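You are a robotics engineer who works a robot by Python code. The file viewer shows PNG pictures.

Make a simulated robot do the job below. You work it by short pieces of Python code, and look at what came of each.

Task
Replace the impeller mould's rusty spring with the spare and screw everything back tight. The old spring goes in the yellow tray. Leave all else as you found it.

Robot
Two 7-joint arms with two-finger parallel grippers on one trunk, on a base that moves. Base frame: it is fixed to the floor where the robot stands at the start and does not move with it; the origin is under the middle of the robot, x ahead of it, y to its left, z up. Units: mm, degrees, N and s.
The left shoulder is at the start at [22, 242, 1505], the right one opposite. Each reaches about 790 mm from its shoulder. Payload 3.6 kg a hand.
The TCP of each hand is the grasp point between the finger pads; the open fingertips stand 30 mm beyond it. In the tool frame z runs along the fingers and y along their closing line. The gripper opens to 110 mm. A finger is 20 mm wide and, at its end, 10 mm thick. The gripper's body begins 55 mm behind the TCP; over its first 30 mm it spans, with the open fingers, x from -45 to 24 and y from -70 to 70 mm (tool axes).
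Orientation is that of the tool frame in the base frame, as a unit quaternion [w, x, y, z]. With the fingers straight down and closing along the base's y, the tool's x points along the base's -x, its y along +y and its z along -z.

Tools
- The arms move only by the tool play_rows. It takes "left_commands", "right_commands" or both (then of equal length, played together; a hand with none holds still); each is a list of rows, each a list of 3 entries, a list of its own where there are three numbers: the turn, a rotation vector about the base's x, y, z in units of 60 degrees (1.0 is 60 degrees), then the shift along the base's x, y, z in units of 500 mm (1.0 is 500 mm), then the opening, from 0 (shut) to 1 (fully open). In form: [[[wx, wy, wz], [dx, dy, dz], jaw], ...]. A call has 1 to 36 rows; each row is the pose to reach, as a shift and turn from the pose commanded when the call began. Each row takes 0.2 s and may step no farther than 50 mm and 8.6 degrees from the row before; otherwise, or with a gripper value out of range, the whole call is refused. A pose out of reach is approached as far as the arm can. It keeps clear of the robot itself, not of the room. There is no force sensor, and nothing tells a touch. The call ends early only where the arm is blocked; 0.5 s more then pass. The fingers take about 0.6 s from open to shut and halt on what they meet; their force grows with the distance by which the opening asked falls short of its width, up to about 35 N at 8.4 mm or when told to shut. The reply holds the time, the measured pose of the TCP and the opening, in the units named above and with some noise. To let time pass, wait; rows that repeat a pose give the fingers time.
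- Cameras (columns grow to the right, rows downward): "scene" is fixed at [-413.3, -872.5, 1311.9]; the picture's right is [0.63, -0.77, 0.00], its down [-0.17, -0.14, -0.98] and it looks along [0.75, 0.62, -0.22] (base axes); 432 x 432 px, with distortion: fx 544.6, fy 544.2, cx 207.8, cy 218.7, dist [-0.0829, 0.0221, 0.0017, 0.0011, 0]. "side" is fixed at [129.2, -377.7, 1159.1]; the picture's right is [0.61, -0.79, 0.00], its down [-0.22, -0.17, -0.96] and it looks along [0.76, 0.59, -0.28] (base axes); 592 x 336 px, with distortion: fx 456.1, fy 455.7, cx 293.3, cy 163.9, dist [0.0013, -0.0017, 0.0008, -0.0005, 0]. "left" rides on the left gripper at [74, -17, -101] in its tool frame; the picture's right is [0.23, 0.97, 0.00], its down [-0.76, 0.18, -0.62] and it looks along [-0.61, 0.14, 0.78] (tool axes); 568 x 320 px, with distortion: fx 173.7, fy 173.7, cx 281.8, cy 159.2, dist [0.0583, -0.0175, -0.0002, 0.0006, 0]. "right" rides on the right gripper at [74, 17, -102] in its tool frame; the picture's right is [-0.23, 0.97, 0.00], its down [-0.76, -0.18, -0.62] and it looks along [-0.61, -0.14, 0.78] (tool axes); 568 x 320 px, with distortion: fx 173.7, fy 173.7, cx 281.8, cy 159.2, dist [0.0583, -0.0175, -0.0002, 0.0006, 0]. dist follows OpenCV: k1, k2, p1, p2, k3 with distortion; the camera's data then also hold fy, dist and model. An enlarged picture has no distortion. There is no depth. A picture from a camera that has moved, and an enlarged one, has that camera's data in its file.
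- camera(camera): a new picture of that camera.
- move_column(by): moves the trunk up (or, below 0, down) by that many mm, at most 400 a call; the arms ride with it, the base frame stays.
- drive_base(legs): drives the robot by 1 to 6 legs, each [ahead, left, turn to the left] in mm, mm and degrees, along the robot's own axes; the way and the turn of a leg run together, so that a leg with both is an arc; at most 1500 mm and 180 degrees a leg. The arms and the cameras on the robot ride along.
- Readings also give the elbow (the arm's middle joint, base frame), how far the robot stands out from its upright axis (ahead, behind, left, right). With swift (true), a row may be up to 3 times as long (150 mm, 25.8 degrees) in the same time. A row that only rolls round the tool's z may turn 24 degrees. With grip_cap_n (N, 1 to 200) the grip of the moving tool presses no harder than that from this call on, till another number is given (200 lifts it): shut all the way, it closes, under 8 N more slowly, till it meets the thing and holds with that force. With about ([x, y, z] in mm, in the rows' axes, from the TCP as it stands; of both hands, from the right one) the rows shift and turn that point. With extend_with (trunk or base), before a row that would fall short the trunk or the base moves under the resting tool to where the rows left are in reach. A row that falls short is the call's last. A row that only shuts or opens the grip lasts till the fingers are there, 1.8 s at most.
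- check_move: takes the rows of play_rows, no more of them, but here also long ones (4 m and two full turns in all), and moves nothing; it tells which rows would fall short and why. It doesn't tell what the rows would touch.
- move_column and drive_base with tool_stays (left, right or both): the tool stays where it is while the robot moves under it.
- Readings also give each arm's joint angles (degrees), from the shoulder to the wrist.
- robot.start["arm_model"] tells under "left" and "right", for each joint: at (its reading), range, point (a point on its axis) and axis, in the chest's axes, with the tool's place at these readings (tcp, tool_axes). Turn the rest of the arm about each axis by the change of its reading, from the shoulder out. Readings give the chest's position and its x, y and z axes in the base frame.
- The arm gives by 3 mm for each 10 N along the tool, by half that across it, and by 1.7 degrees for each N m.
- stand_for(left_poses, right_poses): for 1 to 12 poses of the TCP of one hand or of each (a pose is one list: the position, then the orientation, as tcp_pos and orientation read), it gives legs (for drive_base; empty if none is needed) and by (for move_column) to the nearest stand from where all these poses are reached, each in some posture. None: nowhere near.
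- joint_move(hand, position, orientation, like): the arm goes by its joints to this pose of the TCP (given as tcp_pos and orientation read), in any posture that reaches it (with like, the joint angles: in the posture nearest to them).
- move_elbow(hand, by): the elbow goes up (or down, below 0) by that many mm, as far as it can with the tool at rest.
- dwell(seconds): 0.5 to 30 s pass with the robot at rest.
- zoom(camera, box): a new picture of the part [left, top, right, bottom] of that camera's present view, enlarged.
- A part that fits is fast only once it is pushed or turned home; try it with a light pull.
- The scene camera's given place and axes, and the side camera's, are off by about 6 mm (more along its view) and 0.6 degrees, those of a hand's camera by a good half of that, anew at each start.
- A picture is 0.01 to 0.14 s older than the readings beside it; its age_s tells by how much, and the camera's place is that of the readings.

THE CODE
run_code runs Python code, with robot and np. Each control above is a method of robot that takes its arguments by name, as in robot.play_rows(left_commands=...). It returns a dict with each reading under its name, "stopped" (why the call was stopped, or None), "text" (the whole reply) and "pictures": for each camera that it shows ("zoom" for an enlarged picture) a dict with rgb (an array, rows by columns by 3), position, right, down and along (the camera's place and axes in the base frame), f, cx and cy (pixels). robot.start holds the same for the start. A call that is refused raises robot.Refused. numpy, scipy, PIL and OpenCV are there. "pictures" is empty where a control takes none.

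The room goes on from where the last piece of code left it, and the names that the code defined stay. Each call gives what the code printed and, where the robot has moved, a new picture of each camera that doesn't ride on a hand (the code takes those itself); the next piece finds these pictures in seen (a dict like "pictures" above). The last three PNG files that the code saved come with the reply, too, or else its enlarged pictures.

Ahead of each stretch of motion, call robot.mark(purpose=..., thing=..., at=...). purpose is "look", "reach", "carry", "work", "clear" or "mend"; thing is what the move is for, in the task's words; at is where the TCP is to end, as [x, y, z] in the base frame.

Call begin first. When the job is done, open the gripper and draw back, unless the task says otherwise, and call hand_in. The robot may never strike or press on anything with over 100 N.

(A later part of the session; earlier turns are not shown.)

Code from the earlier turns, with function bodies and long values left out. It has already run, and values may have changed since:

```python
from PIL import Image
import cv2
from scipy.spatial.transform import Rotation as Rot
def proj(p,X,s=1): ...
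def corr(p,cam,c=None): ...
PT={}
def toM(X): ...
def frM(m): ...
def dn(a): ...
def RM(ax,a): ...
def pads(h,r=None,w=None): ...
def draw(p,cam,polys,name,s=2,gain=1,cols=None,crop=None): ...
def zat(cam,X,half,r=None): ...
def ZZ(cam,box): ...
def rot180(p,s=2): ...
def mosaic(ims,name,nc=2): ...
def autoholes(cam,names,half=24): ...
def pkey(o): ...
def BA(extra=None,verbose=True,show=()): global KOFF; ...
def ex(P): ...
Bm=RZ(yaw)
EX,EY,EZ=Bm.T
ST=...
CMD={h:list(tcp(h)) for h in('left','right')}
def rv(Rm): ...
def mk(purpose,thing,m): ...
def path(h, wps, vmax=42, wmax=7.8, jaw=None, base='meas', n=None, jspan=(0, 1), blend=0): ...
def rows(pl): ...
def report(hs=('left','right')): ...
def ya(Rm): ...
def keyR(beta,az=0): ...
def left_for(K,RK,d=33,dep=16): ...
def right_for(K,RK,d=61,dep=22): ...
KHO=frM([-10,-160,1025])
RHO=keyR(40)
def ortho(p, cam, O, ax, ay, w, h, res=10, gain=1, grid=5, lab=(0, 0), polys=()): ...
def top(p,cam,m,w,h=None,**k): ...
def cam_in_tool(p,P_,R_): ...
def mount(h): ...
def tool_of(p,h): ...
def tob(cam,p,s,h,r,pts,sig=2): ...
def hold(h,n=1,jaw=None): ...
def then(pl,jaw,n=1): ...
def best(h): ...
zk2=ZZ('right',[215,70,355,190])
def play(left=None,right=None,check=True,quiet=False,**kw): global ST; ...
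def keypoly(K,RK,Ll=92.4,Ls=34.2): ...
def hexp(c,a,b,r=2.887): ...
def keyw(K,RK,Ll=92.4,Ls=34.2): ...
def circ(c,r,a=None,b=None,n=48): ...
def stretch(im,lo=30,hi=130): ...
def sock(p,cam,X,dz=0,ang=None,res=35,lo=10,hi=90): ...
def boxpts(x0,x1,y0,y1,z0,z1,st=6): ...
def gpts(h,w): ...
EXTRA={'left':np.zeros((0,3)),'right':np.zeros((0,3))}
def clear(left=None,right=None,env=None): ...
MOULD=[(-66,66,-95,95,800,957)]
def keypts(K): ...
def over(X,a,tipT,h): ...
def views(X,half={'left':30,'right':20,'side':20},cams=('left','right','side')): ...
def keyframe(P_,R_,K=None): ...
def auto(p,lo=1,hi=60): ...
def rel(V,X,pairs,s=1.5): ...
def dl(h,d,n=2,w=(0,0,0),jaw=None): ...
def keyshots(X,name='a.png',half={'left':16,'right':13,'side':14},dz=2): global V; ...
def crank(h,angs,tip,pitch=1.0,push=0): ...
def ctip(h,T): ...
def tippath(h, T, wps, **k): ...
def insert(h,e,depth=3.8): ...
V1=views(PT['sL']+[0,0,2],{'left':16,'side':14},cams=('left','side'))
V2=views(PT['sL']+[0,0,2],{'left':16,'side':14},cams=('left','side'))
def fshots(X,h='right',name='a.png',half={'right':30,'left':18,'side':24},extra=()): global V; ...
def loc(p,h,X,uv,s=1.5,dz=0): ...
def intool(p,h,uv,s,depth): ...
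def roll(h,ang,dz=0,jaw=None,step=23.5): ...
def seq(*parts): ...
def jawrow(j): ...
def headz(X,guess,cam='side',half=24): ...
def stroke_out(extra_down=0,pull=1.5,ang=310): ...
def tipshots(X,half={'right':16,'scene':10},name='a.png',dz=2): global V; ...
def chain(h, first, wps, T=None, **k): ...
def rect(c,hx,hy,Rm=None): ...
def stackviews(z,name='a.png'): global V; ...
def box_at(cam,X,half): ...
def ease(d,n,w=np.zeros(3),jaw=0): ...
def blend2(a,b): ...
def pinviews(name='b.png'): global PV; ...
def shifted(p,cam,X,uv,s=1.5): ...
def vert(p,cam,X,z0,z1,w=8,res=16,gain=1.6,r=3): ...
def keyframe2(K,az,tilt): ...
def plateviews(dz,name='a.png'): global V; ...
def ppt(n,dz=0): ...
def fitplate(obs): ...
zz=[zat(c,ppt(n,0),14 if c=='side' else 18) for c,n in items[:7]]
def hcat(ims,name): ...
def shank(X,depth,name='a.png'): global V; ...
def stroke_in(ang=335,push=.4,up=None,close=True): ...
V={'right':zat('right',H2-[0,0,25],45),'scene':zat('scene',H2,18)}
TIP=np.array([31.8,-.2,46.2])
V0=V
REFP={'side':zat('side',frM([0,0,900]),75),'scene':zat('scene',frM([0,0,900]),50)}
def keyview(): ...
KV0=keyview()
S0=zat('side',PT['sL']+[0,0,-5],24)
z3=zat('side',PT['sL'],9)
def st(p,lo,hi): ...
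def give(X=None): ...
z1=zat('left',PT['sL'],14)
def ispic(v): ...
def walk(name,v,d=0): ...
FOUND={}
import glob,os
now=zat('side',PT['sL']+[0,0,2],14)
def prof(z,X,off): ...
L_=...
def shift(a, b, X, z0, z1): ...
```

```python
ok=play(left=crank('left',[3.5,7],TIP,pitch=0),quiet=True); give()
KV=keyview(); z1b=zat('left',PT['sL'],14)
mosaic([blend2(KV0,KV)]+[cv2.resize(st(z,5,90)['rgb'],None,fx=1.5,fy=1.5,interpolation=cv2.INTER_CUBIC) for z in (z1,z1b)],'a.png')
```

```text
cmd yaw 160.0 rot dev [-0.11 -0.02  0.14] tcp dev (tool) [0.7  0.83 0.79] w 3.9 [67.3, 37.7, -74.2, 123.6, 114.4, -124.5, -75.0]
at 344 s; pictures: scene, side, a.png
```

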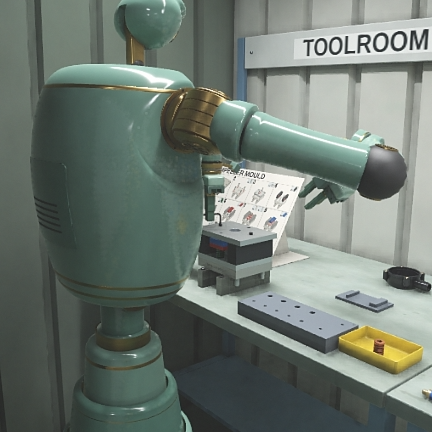

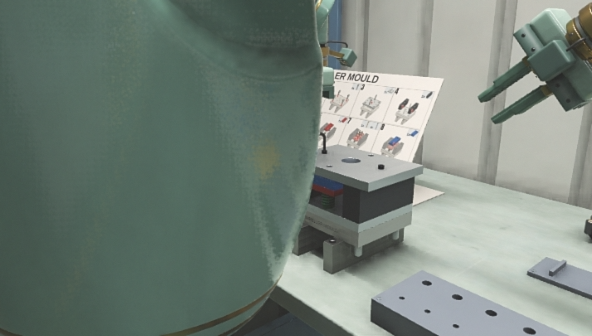

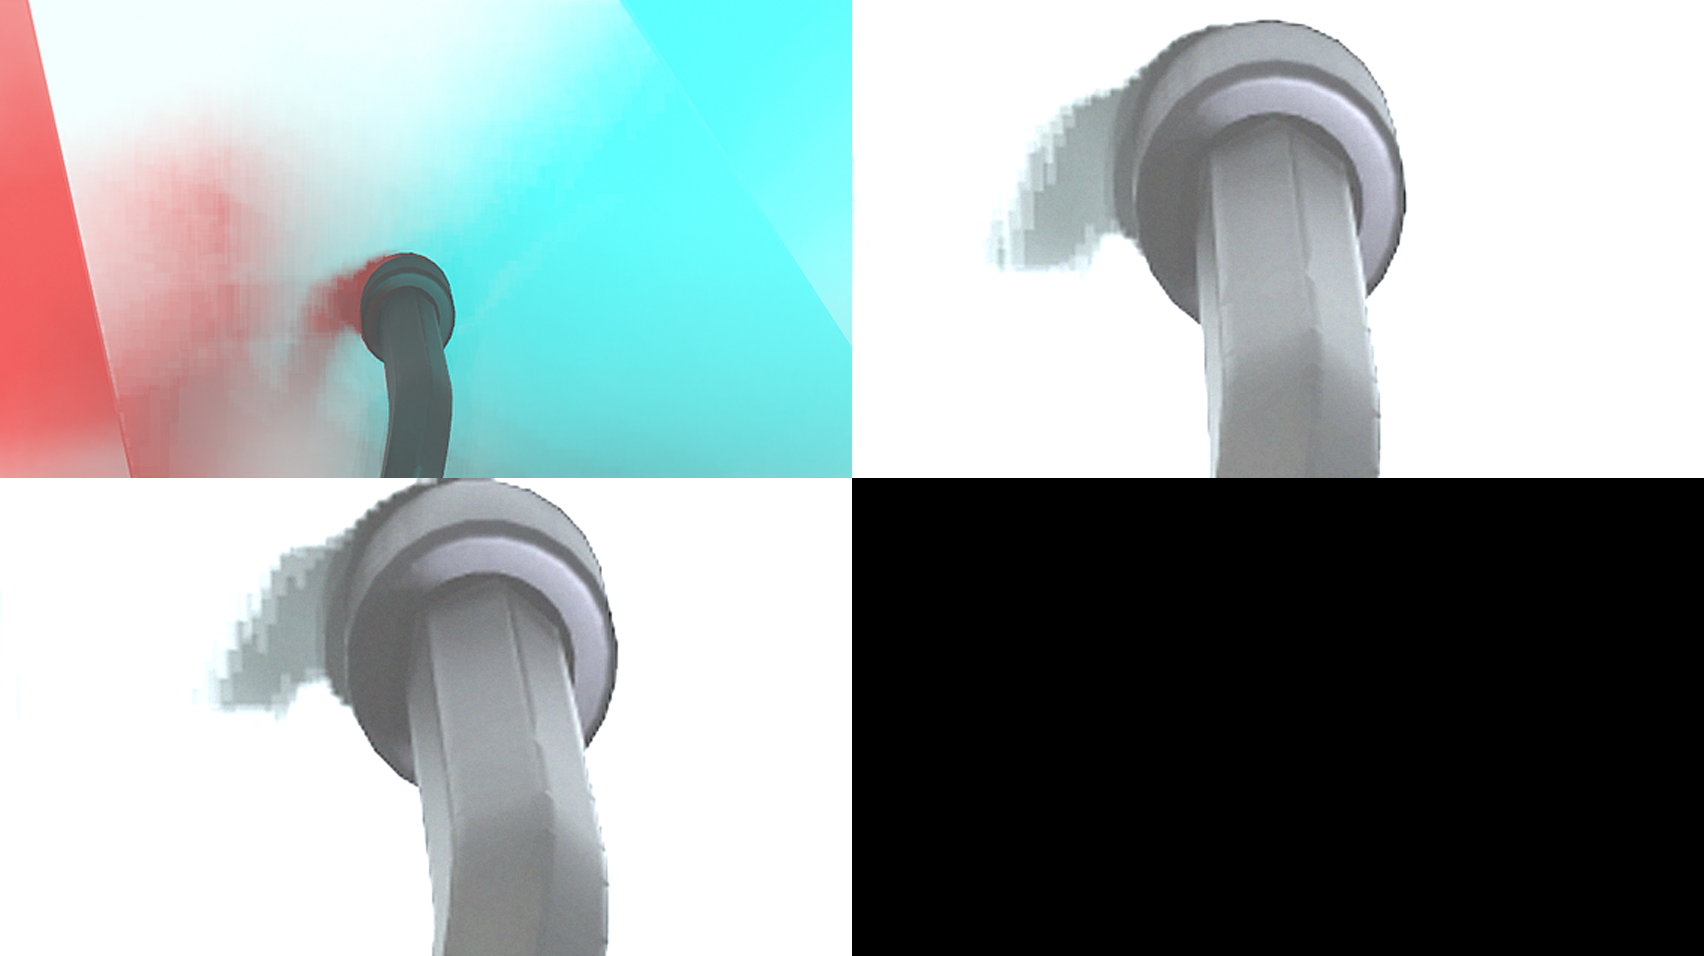

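```python
T0=ctip('left',TIP); Xh=PT['sR']+Bm@np.array([-.5,-.8,3.5])
up=[(np.array([0,0,z]),np.zeros(3),0) for z in (3,10)]
A0,A1=-200,31.5
wps=[]
for f in (.25,.5,.75,1.):
    wps.append((T0+(Xh-T0)*[f,f,0]+[0,0,[18,20,20,18][int(f*4)-1]],dn(A0+(A1-A0)*f)))
pll=chain('left',up,wps+[(Xh,dn(A1))],T=TIP,wmax=8.2,vmax=14,blend=.6)
print(len(pll)); clear(pll,None,MOULD)
print(robot.check_move(left_commands=rows(pll))['text'])
sv=CMD['left']
short=[pll[i] for i in (1,6,11,16,21,26,len(pll)-1)]
allp=chain('left',short,[(Xh-[0,0,7],dn(A1))],T=TIP,n=1)
CMD['left']=[sv[0]+allp[-1][0],dn(A1)]
cr=crank('left',list(-np.arange(1,14)*20.),TIP); clear(cr,None,MOULD); CMD['left']=sv
d0,w0,_=allp[-1]; R0=Rot.from_rotvec(np.radians(w0)).as_matrix()
tot=allp+[(d0+d,rv(Rot.from_rotvec(np.radians(w)).as_matrix()@R0),j) for d,w,j in cr]
print(len(allp),robot.check_move(left_commands=rows(tot))['text'])
```

```text
32
hands [203, 203, 197, 187, 179, 172, 166, 155, 144, 135, 129, 125, 124, 121, 115, 112, 110, 105, 98, 94, 92, 86, 78, 73, 72, 73, 76, 75, 73, 72, 72, 72]
room [4, 11, 12, 13, 14, 15, 16, 17, 18, 19, 19, 20, 20, 20, 21, 21, 21, 21, 21, 21, 21, 21, 21, 21, 21, 20, 20, 20, 20, 19, 15, 9]
left hand would fall short: row 25, 26, 27, 28, 29, 30, 31, 32 (row 25: joint 6, 7 at its end (1 is at the shoulder); short by 2.0 mm and 57.0 degrees; another posture of the arm reaches the last pose; with extend_with the robot looks for a place from which the rows are in reach)
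hands [64, 51, 45, 48, 51, 47, 49, 46, 61, 68, 83, 89, 71]
room [2, 2, 1, 1, 1, 1, 1, 1, 1, 1, 1, 1, 1]
8 left hand would fall short: row 6, 7, 8, 9, 10, 11 (row 6: joint 6, 7 at its end (1 is at the shoulder); short by 2.0 mm and 42.0 degrees; another posture of the arm reaches the last pose; with extend_with the robot looks for a place from which the rows are in reach)
at 344 s; pictures: scene, side
```

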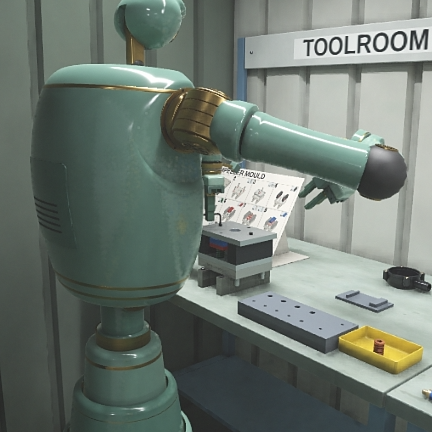

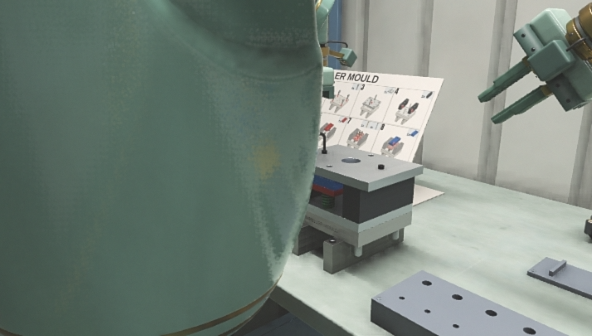

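```python
def unwrap(pl):
    out=[]; prev=np.zeros(3)
    for d,w,j in pl:
        n=np.linalg.norm(w)
        if n>1e-6:
            c=[w+k*360*w/n for k in (-1,0,1)]; w=min(c,key=lambda x:np.linalg.norm(x-prev))
        out.append((d,w,j)); prev=w
    return out
pll=unwrap(pll)
print(robot.check_move(left_commands=rows(pll))['text'])
print(robot.check_move(left_commands=rows(unwrap(tot)))['text'])
```

```text
every row is in reach
every row is in reach
at 344 s; pictures: scene, side
```

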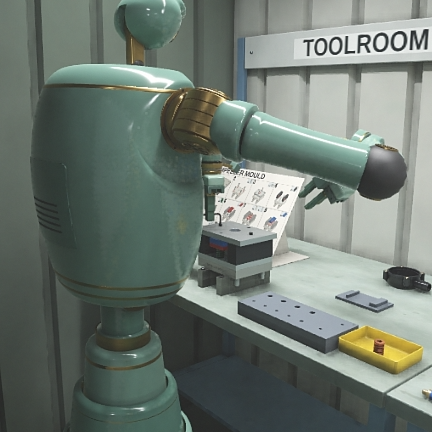

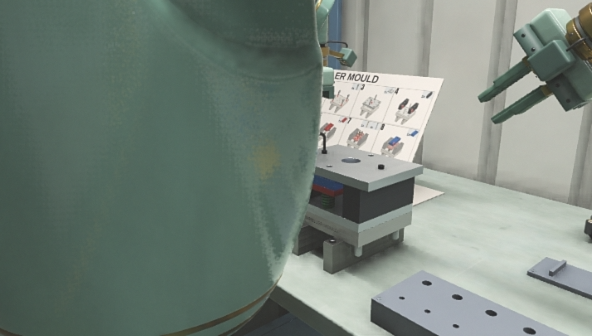

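```python
mk('reach','right screw, with the hex key',toM(Xh-dn(A1)@TIP))
ok=play(left=pll)
if ok:
    keyshots(PT['sR'],half={'left':16,'right':13,'side':14})
    zL=zat('right',PT['sL'],9); zL2=zat('side',PT['sL'],14)
    hcat([sock(zL,'right',PT['sL'],lo=5,hi=90),zL2['rgb']],'b.png')
```

```text
t 350.8 chest [386.6, 4.7, 1269.1]
left M [  27.16  -46.94 1010.7 ] yaw 31.7 z [-0.  0. -1.] w 3.9 | dev [-0.09  0.42 -1.12] [0.21 0.08 0.22] q [  99   13 -107   98  118  -88  142]
tip by pose [-0.17 -0.07  1.08] yaw 31.66
at 351 s; pictures: scene, side, a.png, b.png
```

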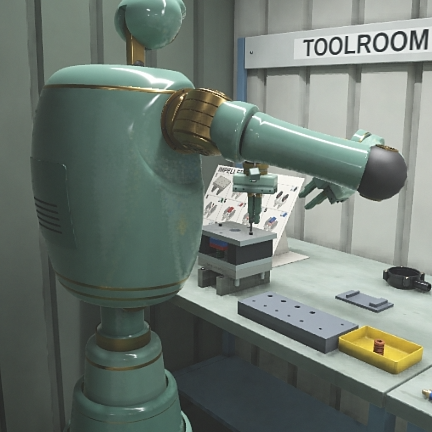

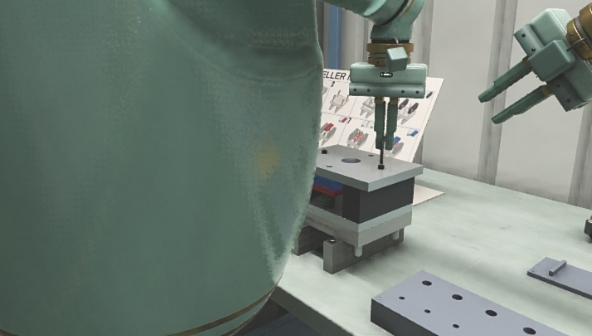

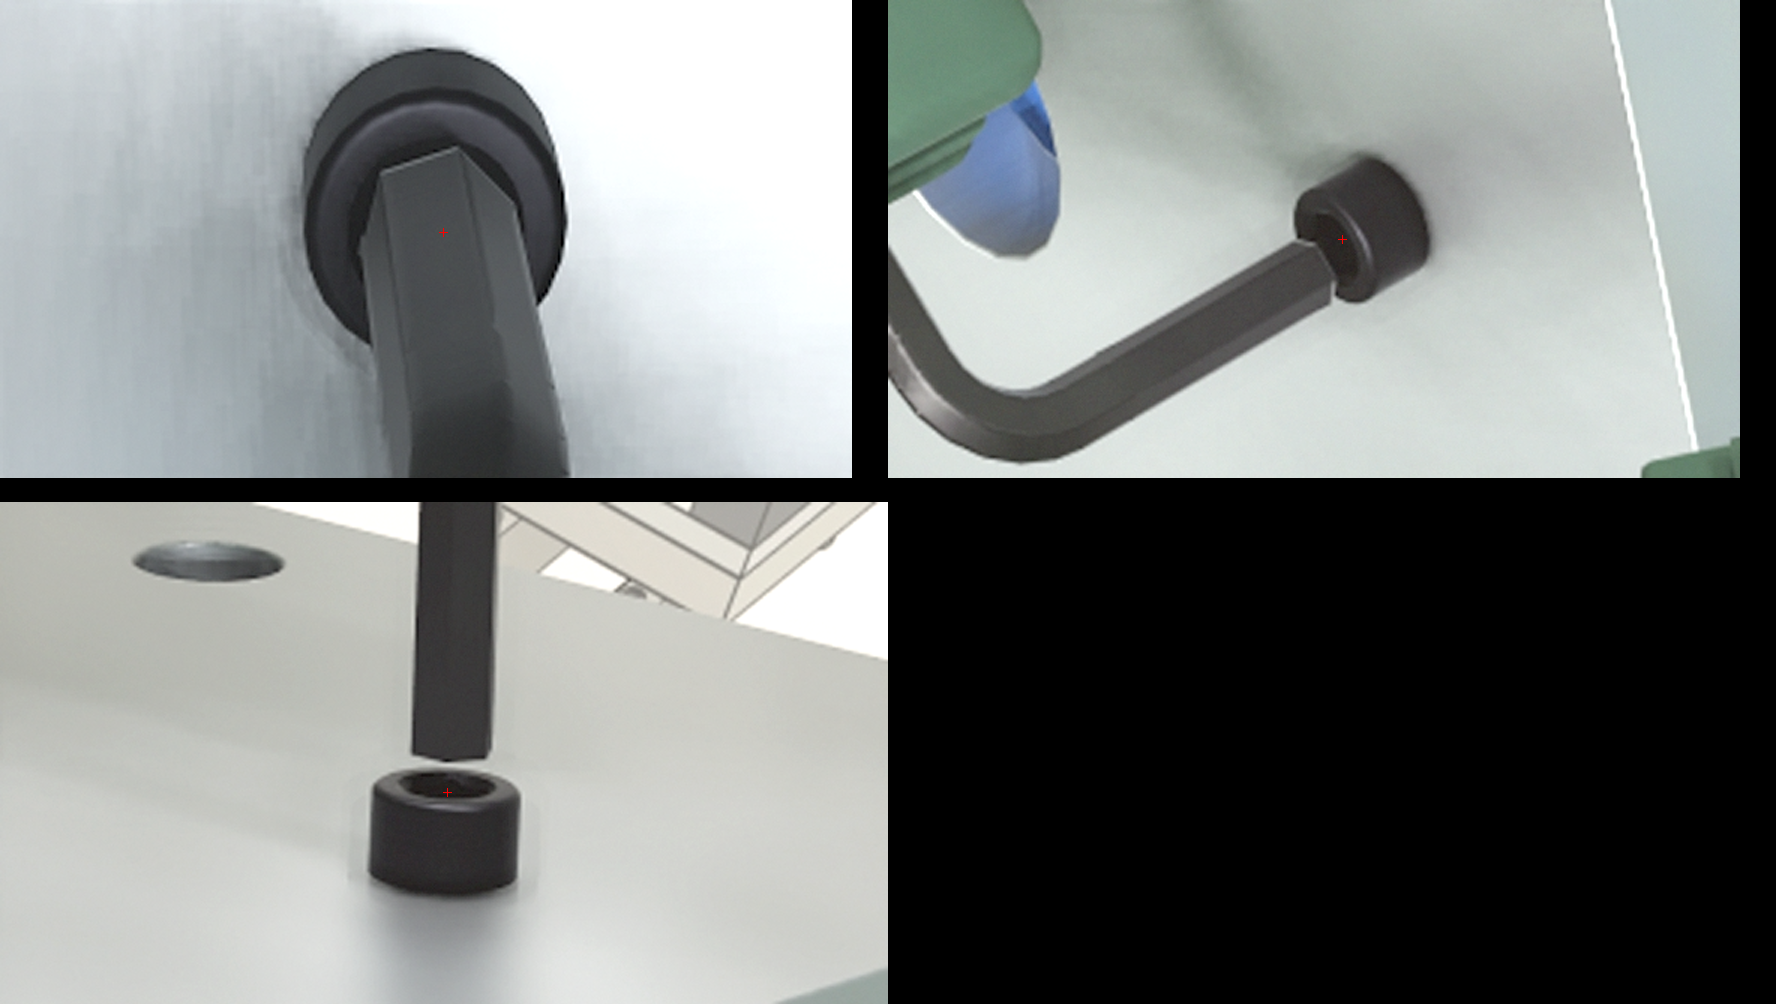

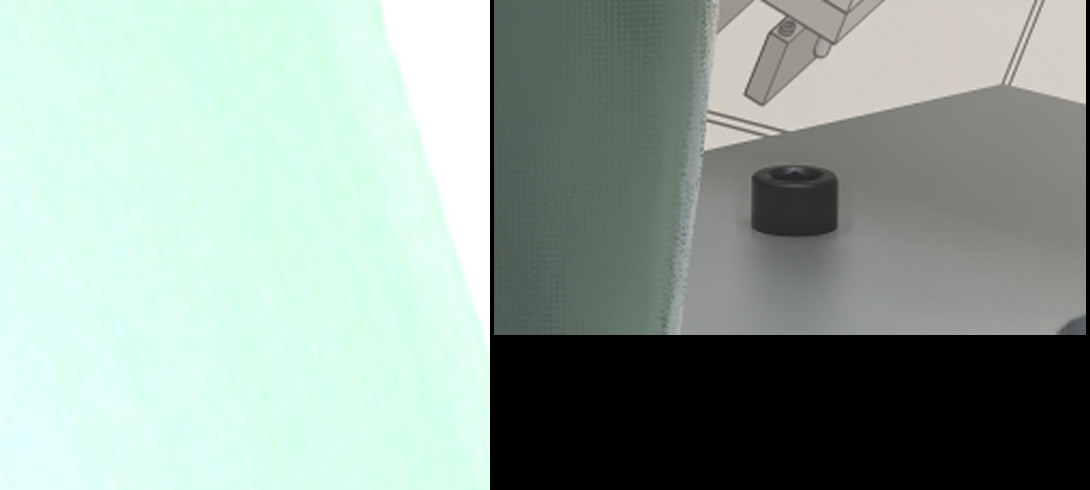

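```python
XR=PT['sR']+[0,0,.3]
d={'left':((435,228),(437.5,227.5)),'right':((445,247),(426,269.5)),'side':((447,285),(451.5,249))}
T_,res=rel(V,XR,d); e=Bm.T@(T_-XR); print(e,res)
for prs in (('left','side'),('left','right'),('right','side')):
    t,r=rel(V,XR,{k:d[k] for k in prs}); print(prs,Bm.T@(t-XR),r)
if np.linalg.norm(e[:2])<1.5 and max(res)<.4:
    V0=V
    mk('work','right screw, with the hex key',toM(CMD['left'][0])-[e[0],e[1],e[2]+3.4])
    ok=play(left=insert('left',e*[.8,.8,1],depth=3.4))
    keyshots(PT['sR'],half={'left':16,'right':13,'side':14})
    Image.fromarray(blend2(V0['side'],V['side'])).save('b.png')
    print(Bm.T@(ctip('left',TIP)-PT['sR'])); give()
```

```text
[-0.52 -0.61  2.72] [0.04, 0.02, 0.03]
('left', 'side') [-0.51 -0.6   2.72] [0.03, 0.03]
('left', 'right') [-0.54 -0.58  2.69] [0.02, 0.02]
('right', 'side') [-0.52 -0.65  2.72] [0.0, 0.0]
t 352.0 chest [386.5, 4.8, 1269.1]
left M [  27.06  -46.45 1006.3 ] yaw 31.6 z [-0.  0. -1.] w 3.9 | dev [-0.61  0.42  0.59] [0.21 0.08 0.11] q [  99   13 -107   98  117  -87  142]
tip by pose [-0.68 -0.32 -3.04] yaw 31.61
[-0.08 -0.31 -2.62]
cmd yaw 31.5 rot dev [0.19 0.01 0.11] tcp dev (tool) [ 0.44  0.47 -0.1 ] w 3.9 [98.6, 13.0, -107.2, 98.1, 117.0, -87.3, 141.5]
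at 352 s; pictures: scene, side, a.png, b.png
```

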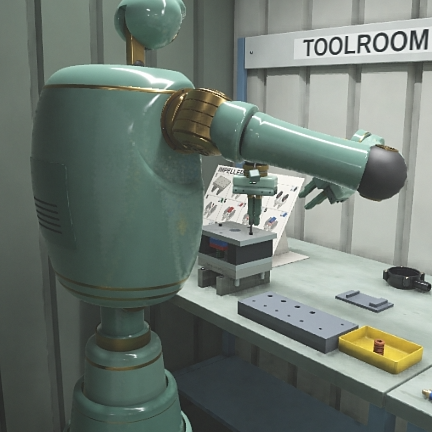

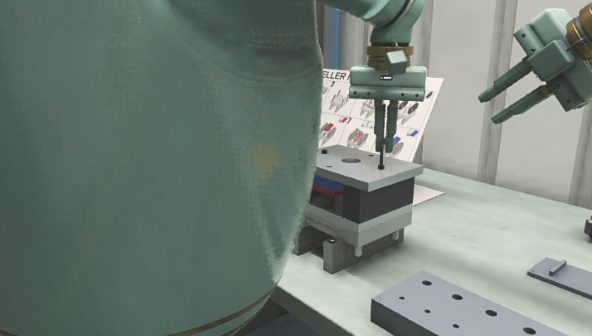

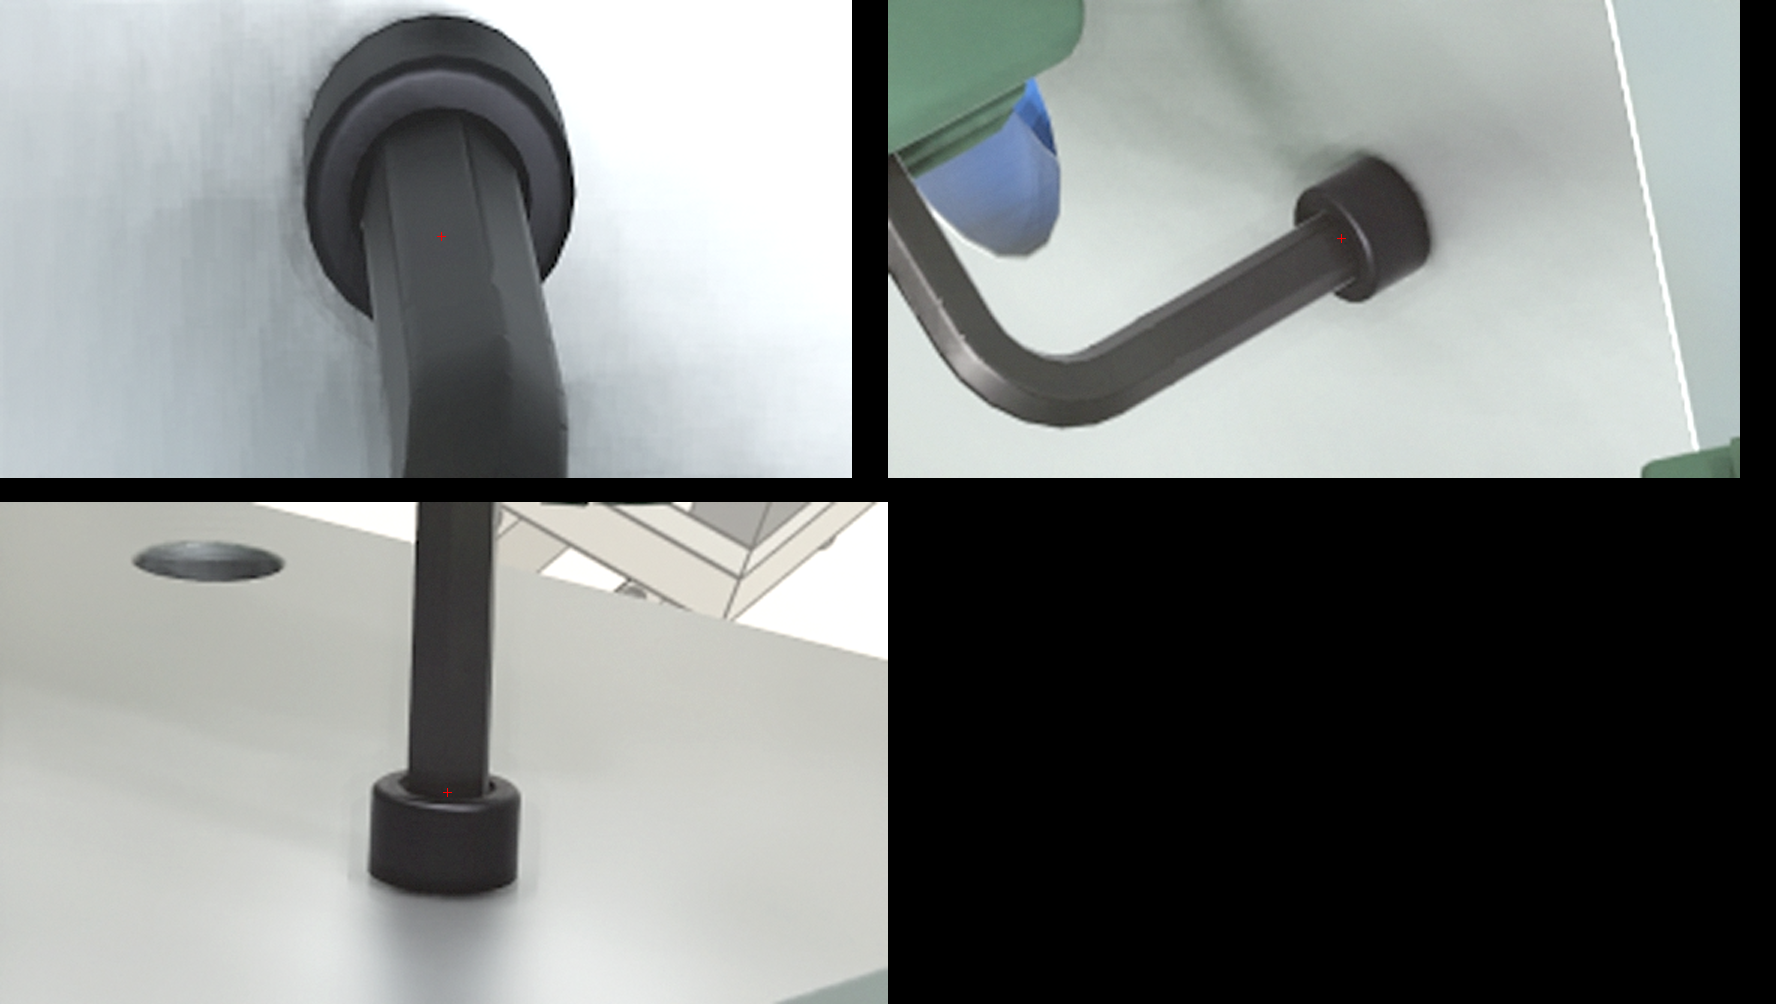

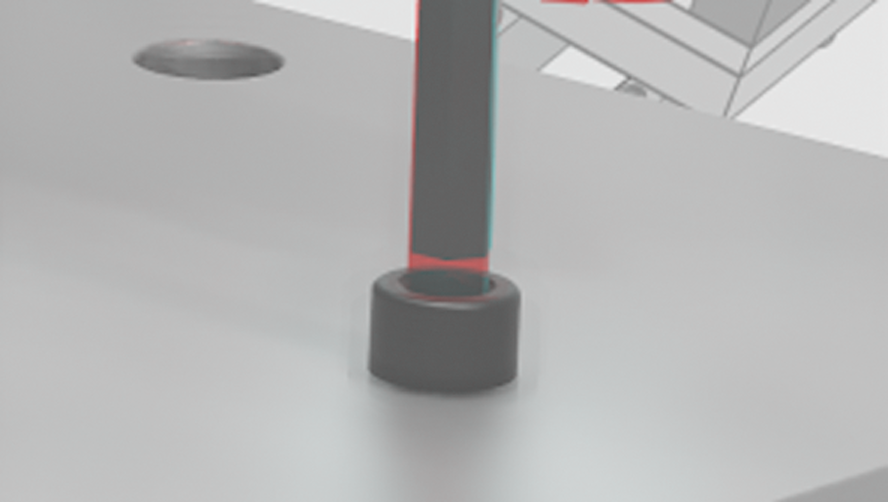

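```python
q=corr(V['right'],'right'); Xb=PT['sR']+[0,0,33]-dn(A1)[:,0]*3
s_=(proj(q,Xb-[0,0,1],1.5)-proj(q,Xb,1.5))[0]; print('px per mm down',s_)
a=V0['right']['rgb'].astype(np.float32).mean(2); b=V['right']['rgb'].astype(np.float32).mean(2)
tpl=a[250:318,50:135]; r=cv2.matchTemplate(b,tpl,cv2.TM_CCOEFF_NORMED); _,mx,_,loc=cv2.minMaxLoc(r); dpx=(np.array(loc)-[50,250])*1.5
print(mx,dpx,'descent',dpx@s_/(s_@s_),'depth',dpx@s_/(s_@s_)-2.72)
```

```text
px per mm down [10.25 -5.9 ]
0.9943647980690002 [ 42. -36.] descent 4.595003593169103 depth 1.8750035931691031
at 352 s; pictures: none, as the robot has not moved
```

```python
KV0=keyview(); S0=zat('side',PT['sR']+[0,0,-5],24)
pl=[(np.array([0,0,-1.3]),np.zeros(3),0)]+crank('left',list(-np.arange(1,22)*8.),TIP,push=1.3)
ok=play(left=pl); give()
KV=keyview(); S1=zat('side',PT['sR']+[0,0,-5],24); z1=zat('left',PT['sR'],14)
mosaic([blend2(KV0,KV),blend2(S0,S1),cv2.resize(st(z1,5,90)['rgb'],None,fx=1.5,fy=1.5,interpolation=cv2.INTER_CUBIC),blend2(REFP['side'],zat('side',frM([0,0,900]),75))],'a.png')
```

```text
t 356.7 chest [383.7, 6.0, 1268.6]
left M [ -23.59  -86.66 1003.6 ] yaw -136.3 z [ 0. -0. -1.] w 3.9 | dev [-1.32 -0.97 -0.34] [-0.2  -0.11  0.24] q [  80   10  -88  103  112 -113   -7]
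cmd yaw -136.5 rot dev [-0.19 -0.02  0.15] tcp dev (tool) [-0.96 -0.76 -0.4 ] w 3.9 [80.1, 9.5, -88.3, 102.8, 112.5, -112.6, -6.6]
at 357 s; pictures: scene, side, a.png
```

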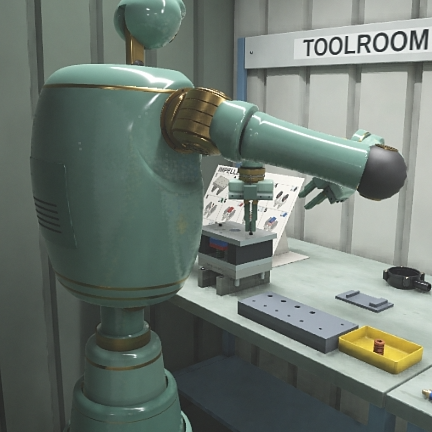

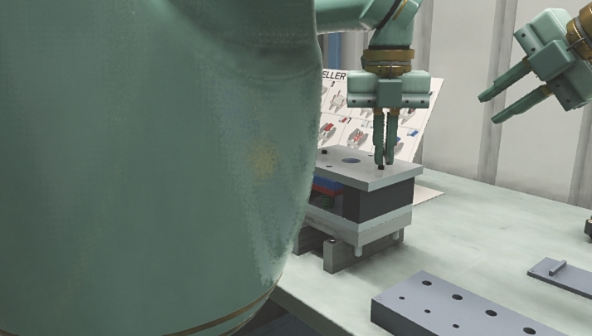

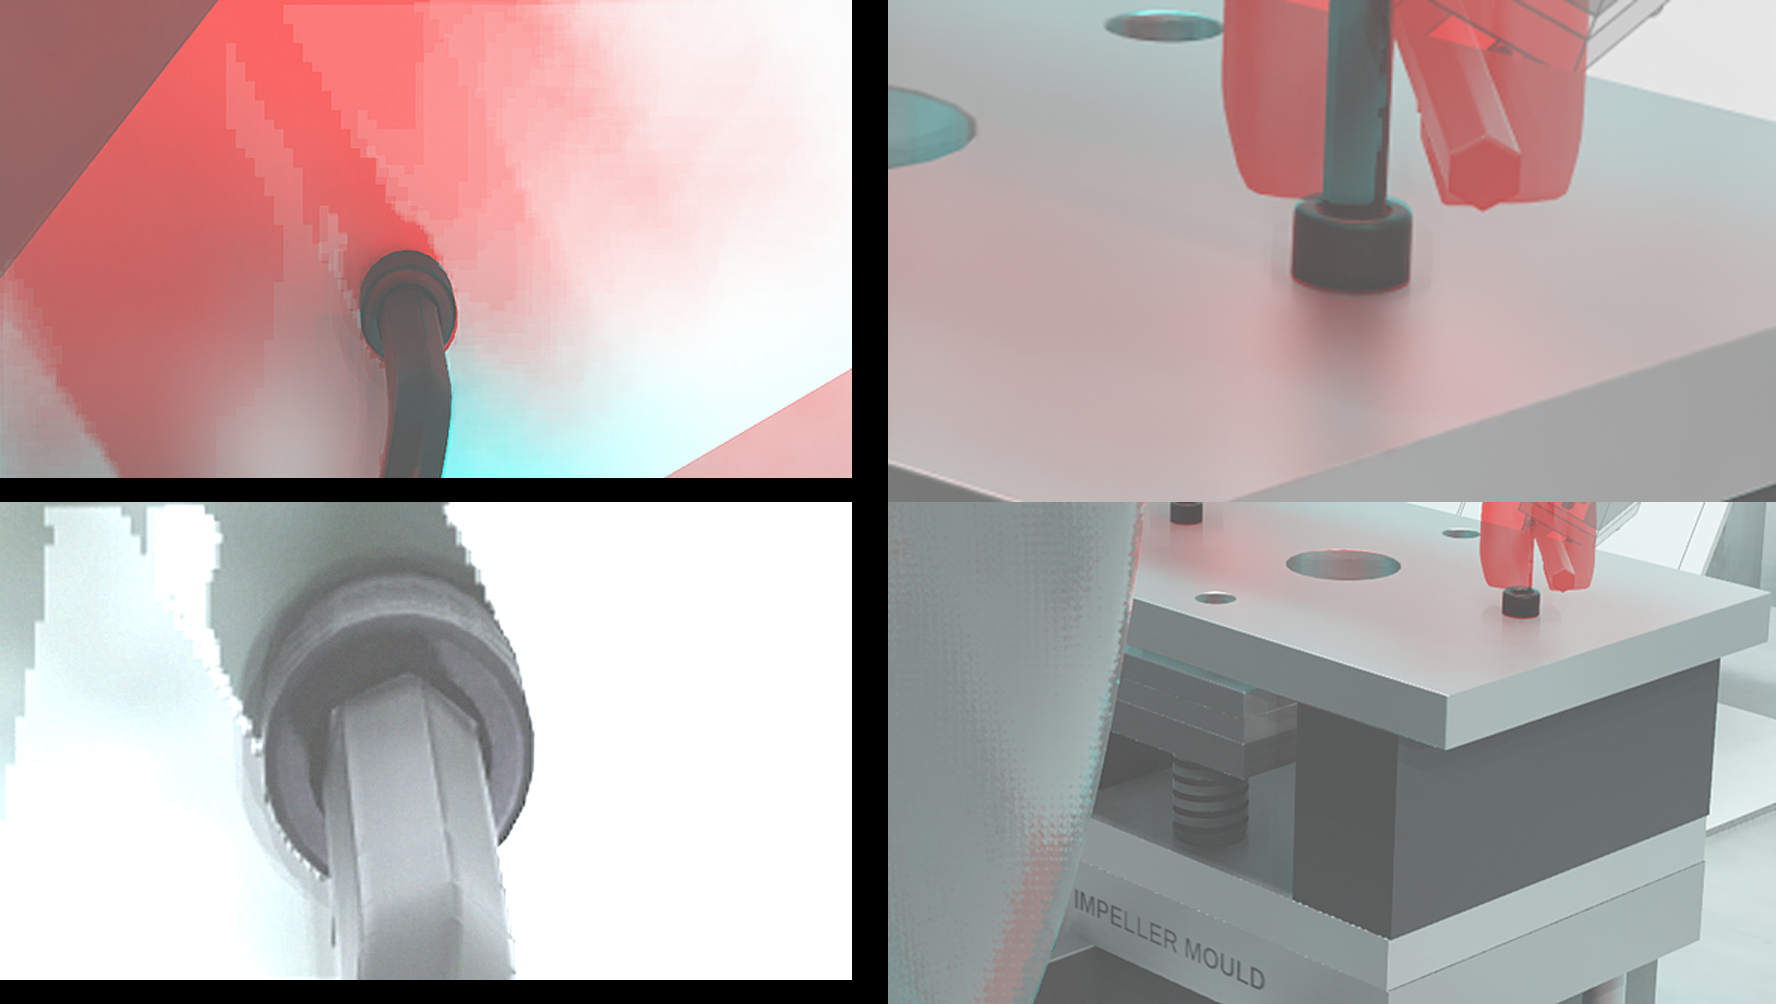

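```python
ok=play(left=crank('left',list(-np.arange(1,7)*8.),TIP,pitch=0),quiet=True); a_,y_,w_=give()
for i in range(2):
    if not ok or a_>1.6 or abs(y_)>2.4 or w_>4.4: break
    ok=play(left=crank('left',[-6,-12],TIP,pitch=0),quiet=True); a_,y_,w_=give()
KV=keyview(); S1=zat('side',PT['sR']+[0,0,-5],24); z1=zat('left',PT['sR'],14)
mosaic([blend2(KV0,KV),blend2(S0,S1),cv2.resize(st(z1,5,90)['rgb'],None,fx=1.5,fy=1.5,interpolation=cv2.INTER_CUBIC),blend2(REFP['side'],zat('side',frM([0,0,900]),75))],'a.png')
```

```text
cmd yaw 175.5 rot dev [-0.25  0.04  0.8 ] tcp dev (tool) [ 0.22  0.81 -0.18] w 4.0 [74.9, 13.6, -83.3, 108.4, 113.1, -120.2, -50.1]
cmd yaw 163.5 rot dev [-0.51  0.07  1.21] tcp dev (tool) [-0.31  0.83 -0.26] w 4.1 [72.6, 14.6, -81.1, 109.3, 113.2, -123.0, -61.2]
cmd yaw 151.5 rot dev [-0.36  0.03  1.21] tcp dev (tool) [-1.3   2.68  0.36] w 4.8 [71.5, 15.3, -79.8, 109.8, 113.5, -124.9, -72.9]
at 360 s; pictures: scene, side, a.png
```

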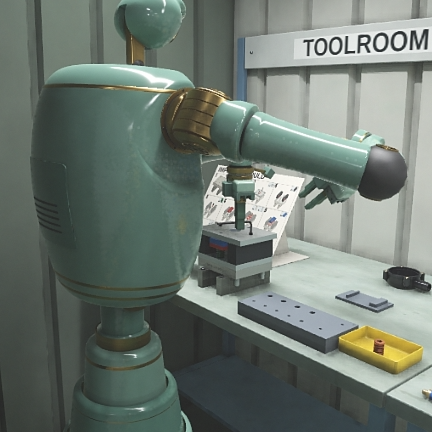

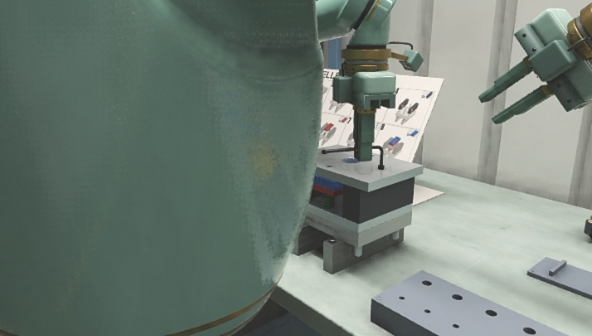

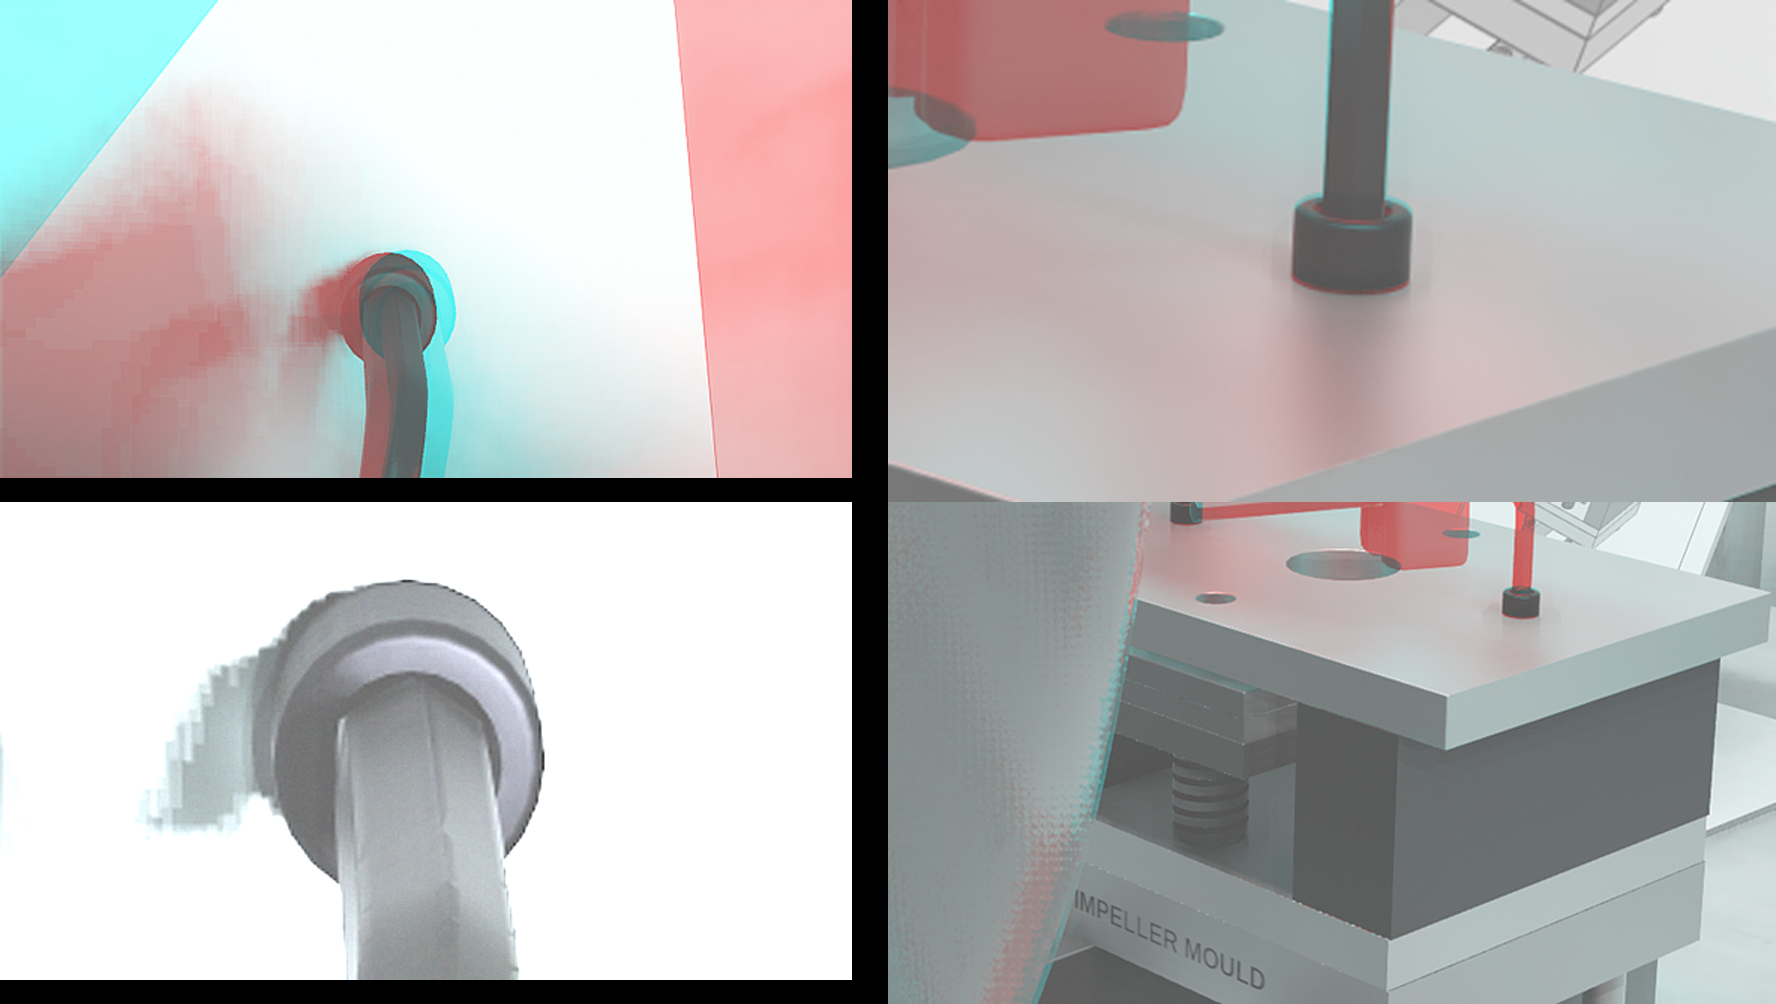

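```python
KL=TIP-[0,0,33]; EXTRA['left']=keypts(KL)
pL,RL=left_for(KHO,RHO,d=KL[0],dep=KL[2]); print(toM(pL),ya(RL))
first=crank('left',[4,8.5],TIP,pitch=0)
first+=[(first[-1][0]+[0,0,z],first[-1][1]+[0,0,.5],0) for z in (3,11)]
T0=ctip('left',TIP); T1=pL+RL@TIP
A0=-199.5
wps=[(T0+[0,0,25],dn(-160)),(T0+(T1-T0)*[.25,.25,0]+[0,0,38],RM('x',-8)@dn(-95)),(T0+(T1-T0)*[.65,.65,0]+[0,0,42],RM('x',-26)@dn(-35)),(T1,RL)]
pll=unwrap(chain('left',first,wps,T=TIP,wmax=8.1,vmax=20,blend=1.5))
print(len(pll)); clear(pll,None,MOULD)
print(robot.check_move(left_commands=rows(pll))['text'])
W_=np.array([w for d,w,j in pll]); print(np.round(np.linalg.norm(np.diff(W_,axis=0),axis=1),1)); print(np.round([np.linalg.norm(rv(Rot.from_rotvec(np.radians(b)).as_matrix()@Rot.from_rotvec(np.radians(a)).as_matrix().T)) for a,b in zip(W_,W_[1:])],1))
```

```text
[  21.8  -151.52 1035.11] 6.393958300315369e-16
31
hands [94, 95, 95, 95, 90, 82, 75, 70, 66, 63, 60, 54, 48, 43, 43, 46, 51, 50, 43, 31, 21, 16, 16, 18, 21, 27, 34, 36, 35, 36, 36]
room [1, 1, 4, 12, 13, 16, 19, 22, 24, 26, 28, 30, 31, 33, 34, 36, 37, 39, 40, 41, 44, 47, 51, 55, 59, 65, 71, 75, 77, 80, 79]
every row is in reach
[4.5 0.5 0.  4.3 7.9 7.9 7.9 7.9 7.9 7.9 7.9 7.9 7.9 7.9 7.9 7.9 7.8 8.  8.1 8.1 8.1 8.1 8.1 8.2 8.3 9.1 9.2 9.4 9.6 4.4]
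[4.5 0.5 0.  4.3 7.9 7.9 7.9 7.9 7.9 7.9 7.9 7.9 7.9 7.9 7.9 7.9 7.8 7.9 7.9 7.9 7.9 7.9 7.9 7.9 7.8 7.9 7.9 7.9 7.9 3.5]
at 360 s; pictures: scene, side
```

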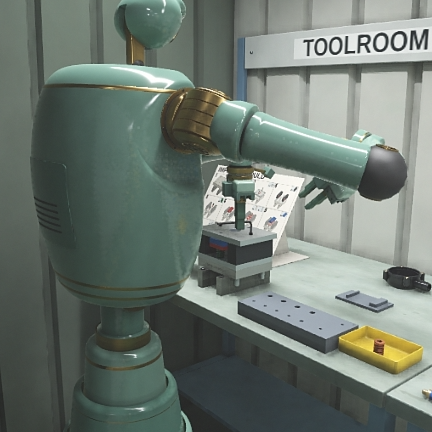

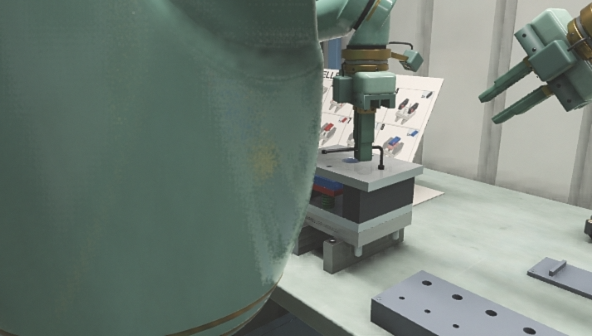

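```python
wps=[(T0+[0,0,25],dn(-160)),(T0+(T1-T0)*[.1,.1,0]+[0,0,34],RM('x',-8)@dn(-95)),(T0+(T1-T0)*[.42,.42,0]+[0,0,38],RM('x',-26)@dn(-35)),(T1,RL)]
pll=unwrap(chain('left',first,wps,T=TIP,wmax=8.1,vmax=20,blend=1.5))
print(len(pll)); clear(pll,None,MOULD)
mk('carry','hex key',toM(pL))
try:
    ok=play(left=pll)
except robot.Refused as ex_:
    print('refused',ex_); ok=False
if ok:
    Xg=KHO+RHO[:,0]*61
    V={'right':zat('right',Xg,70),'side':zat('side',KHO+RHO[:,0]*45,55),'left':zat('left',KHO+RHO[:,0]*20,60)}
    Kb,RK=keyframe(*tool_of(V['left'],'left'))
    mosaic([draw(V[c],c,keyw(Kb,RK,Ls=33),None,1.5,1.4) for c in V],'a.png')
    P_,R_=tool_of(V['right'],'right'); print('key in right tool',R_.T@(Kb+RK[:,0]*61-P_))
```

```text
31
hands [94, 95, 95, 95, 90, 82, 75, 70, 66, 65, 62, 58, 52, 50, 51, 57, 62, 59, 51, 41, 35, 34, 36, 39, 43, 47, 50, 48, 42, 38, 36]
room [1, 1, 4, 12, 13, 16, 19, 22, 24, 26, 27, 28, 30, 31, 32, 33, 34, 35, 35, 36, 36, 37, 38, 39, 42, 47, 55, 64, 70, 78, 79]
t 366.7 chest [385.5, 4.3, 1267.7]
left M [  20.93 -151.11 1034.3 ] yaw -0.1 z [-0.   -0.64 -0.77] w 3.7 | dev [-0.87  0.4  -0.81] [ 0.03  0.08 -0.07] q [ 75  18 -82 101  96 -65  97]
key in right tool [-0.61  1.63 85.36]
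at 367 s; pictures: scene, side, a.png
```

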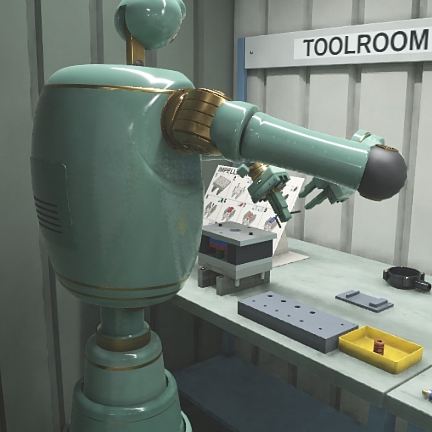

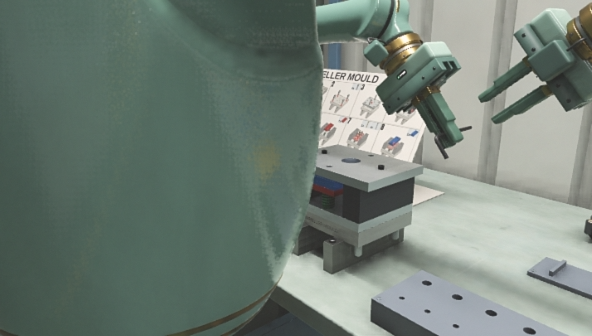

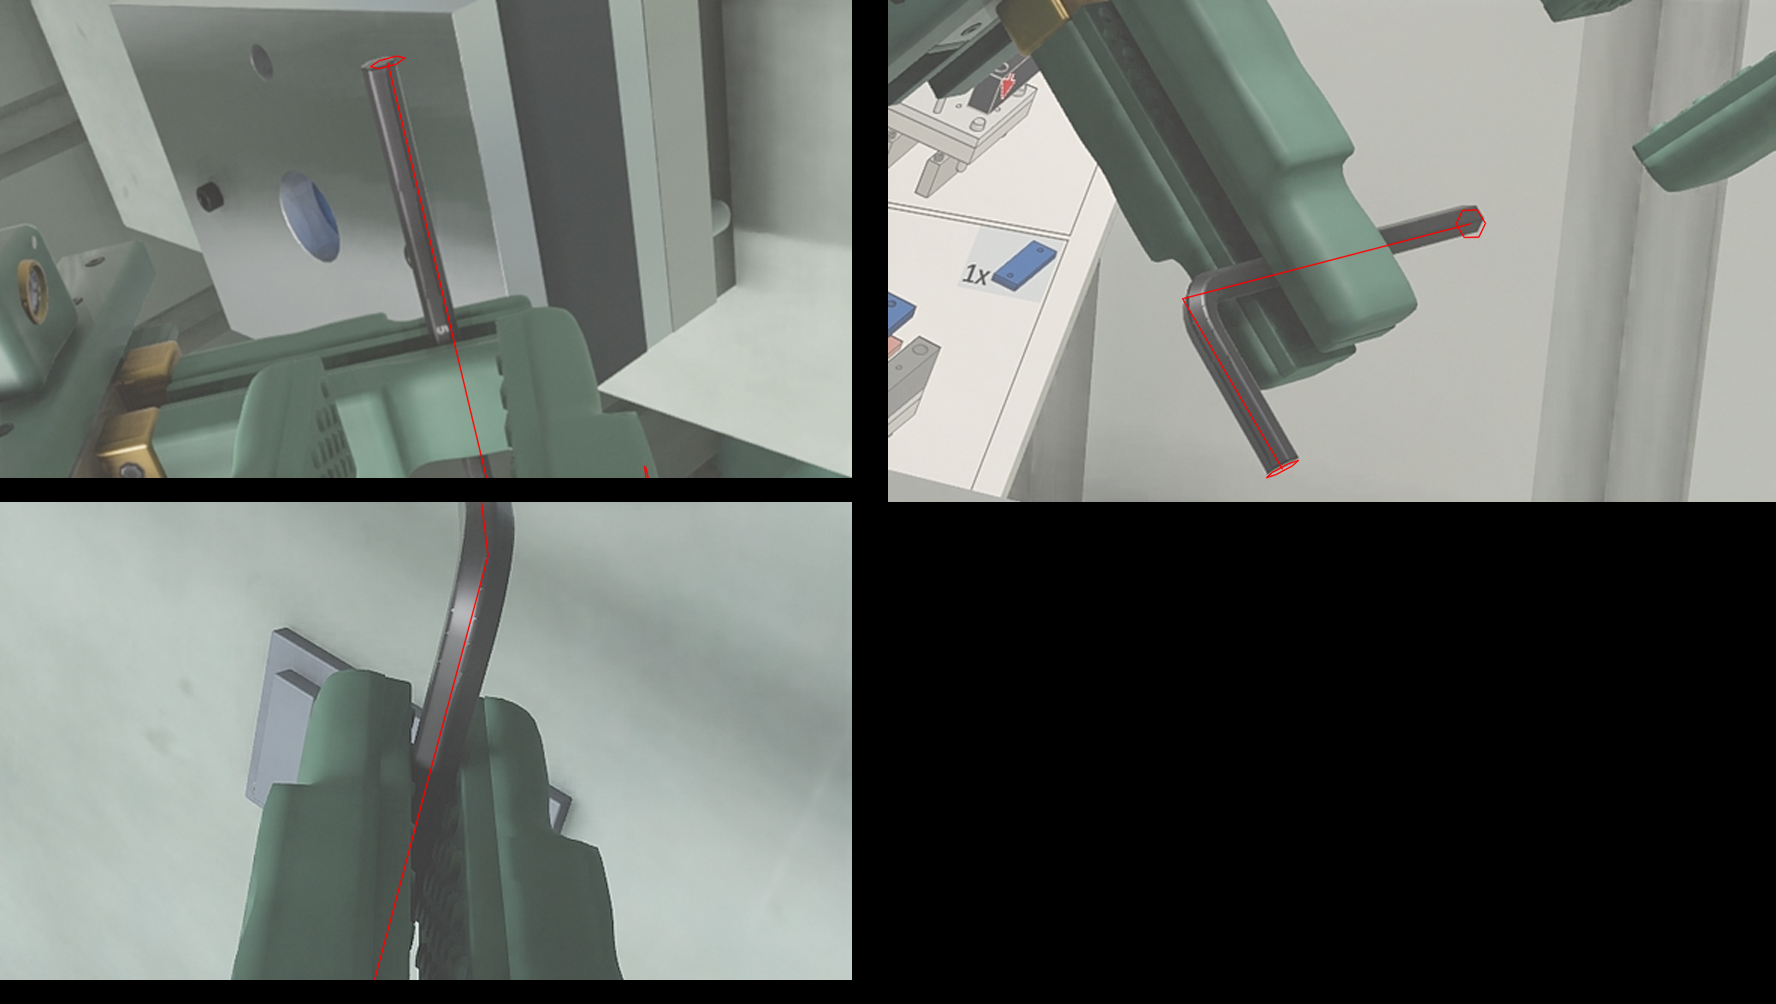

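```python
Rr=CMD['right'][1]; pg=CMD['right'][0]+Rr@np.array([-.6,.5,62.8])
plr=then(path('right',[(pg,Rr)],vmax=25,jaw=18,base='cmd'),0)
clear(None,plr)
mk('reach','hex key',toM(pg))
ok=play(right=plr)
zk3=ZZ('right',[215,70,355,190]); zd=zat('side',KHO+RHO[:,0]*45,55)
mosaic([draw(zk2,'right',[],None,1.5,1.5),draw(zk3,'right',[],None,1.5,1.5),blend2(zk2,zk3),draw(zd,'side',[],None,1.5,1.3)],'a.png')
print(ST['left_width'],ST['right_width'])
```

```text
hands [25, 9, 9, 9, 3]
t 368.3 chest [385.4, 4.4, 1267.7]
right M [  51.81 -174.7  1035.4 ] yaw -179.9 z [-0.    0.76 -0.65] w 4.2 | dev [ 1.41  0.33 -1.56] [-0.32 -0.04  0.15] q [ 64  51 -70 107 -91  63  23]
3.7 4.2
at 368 s; pictures: scene, side, a.png
```

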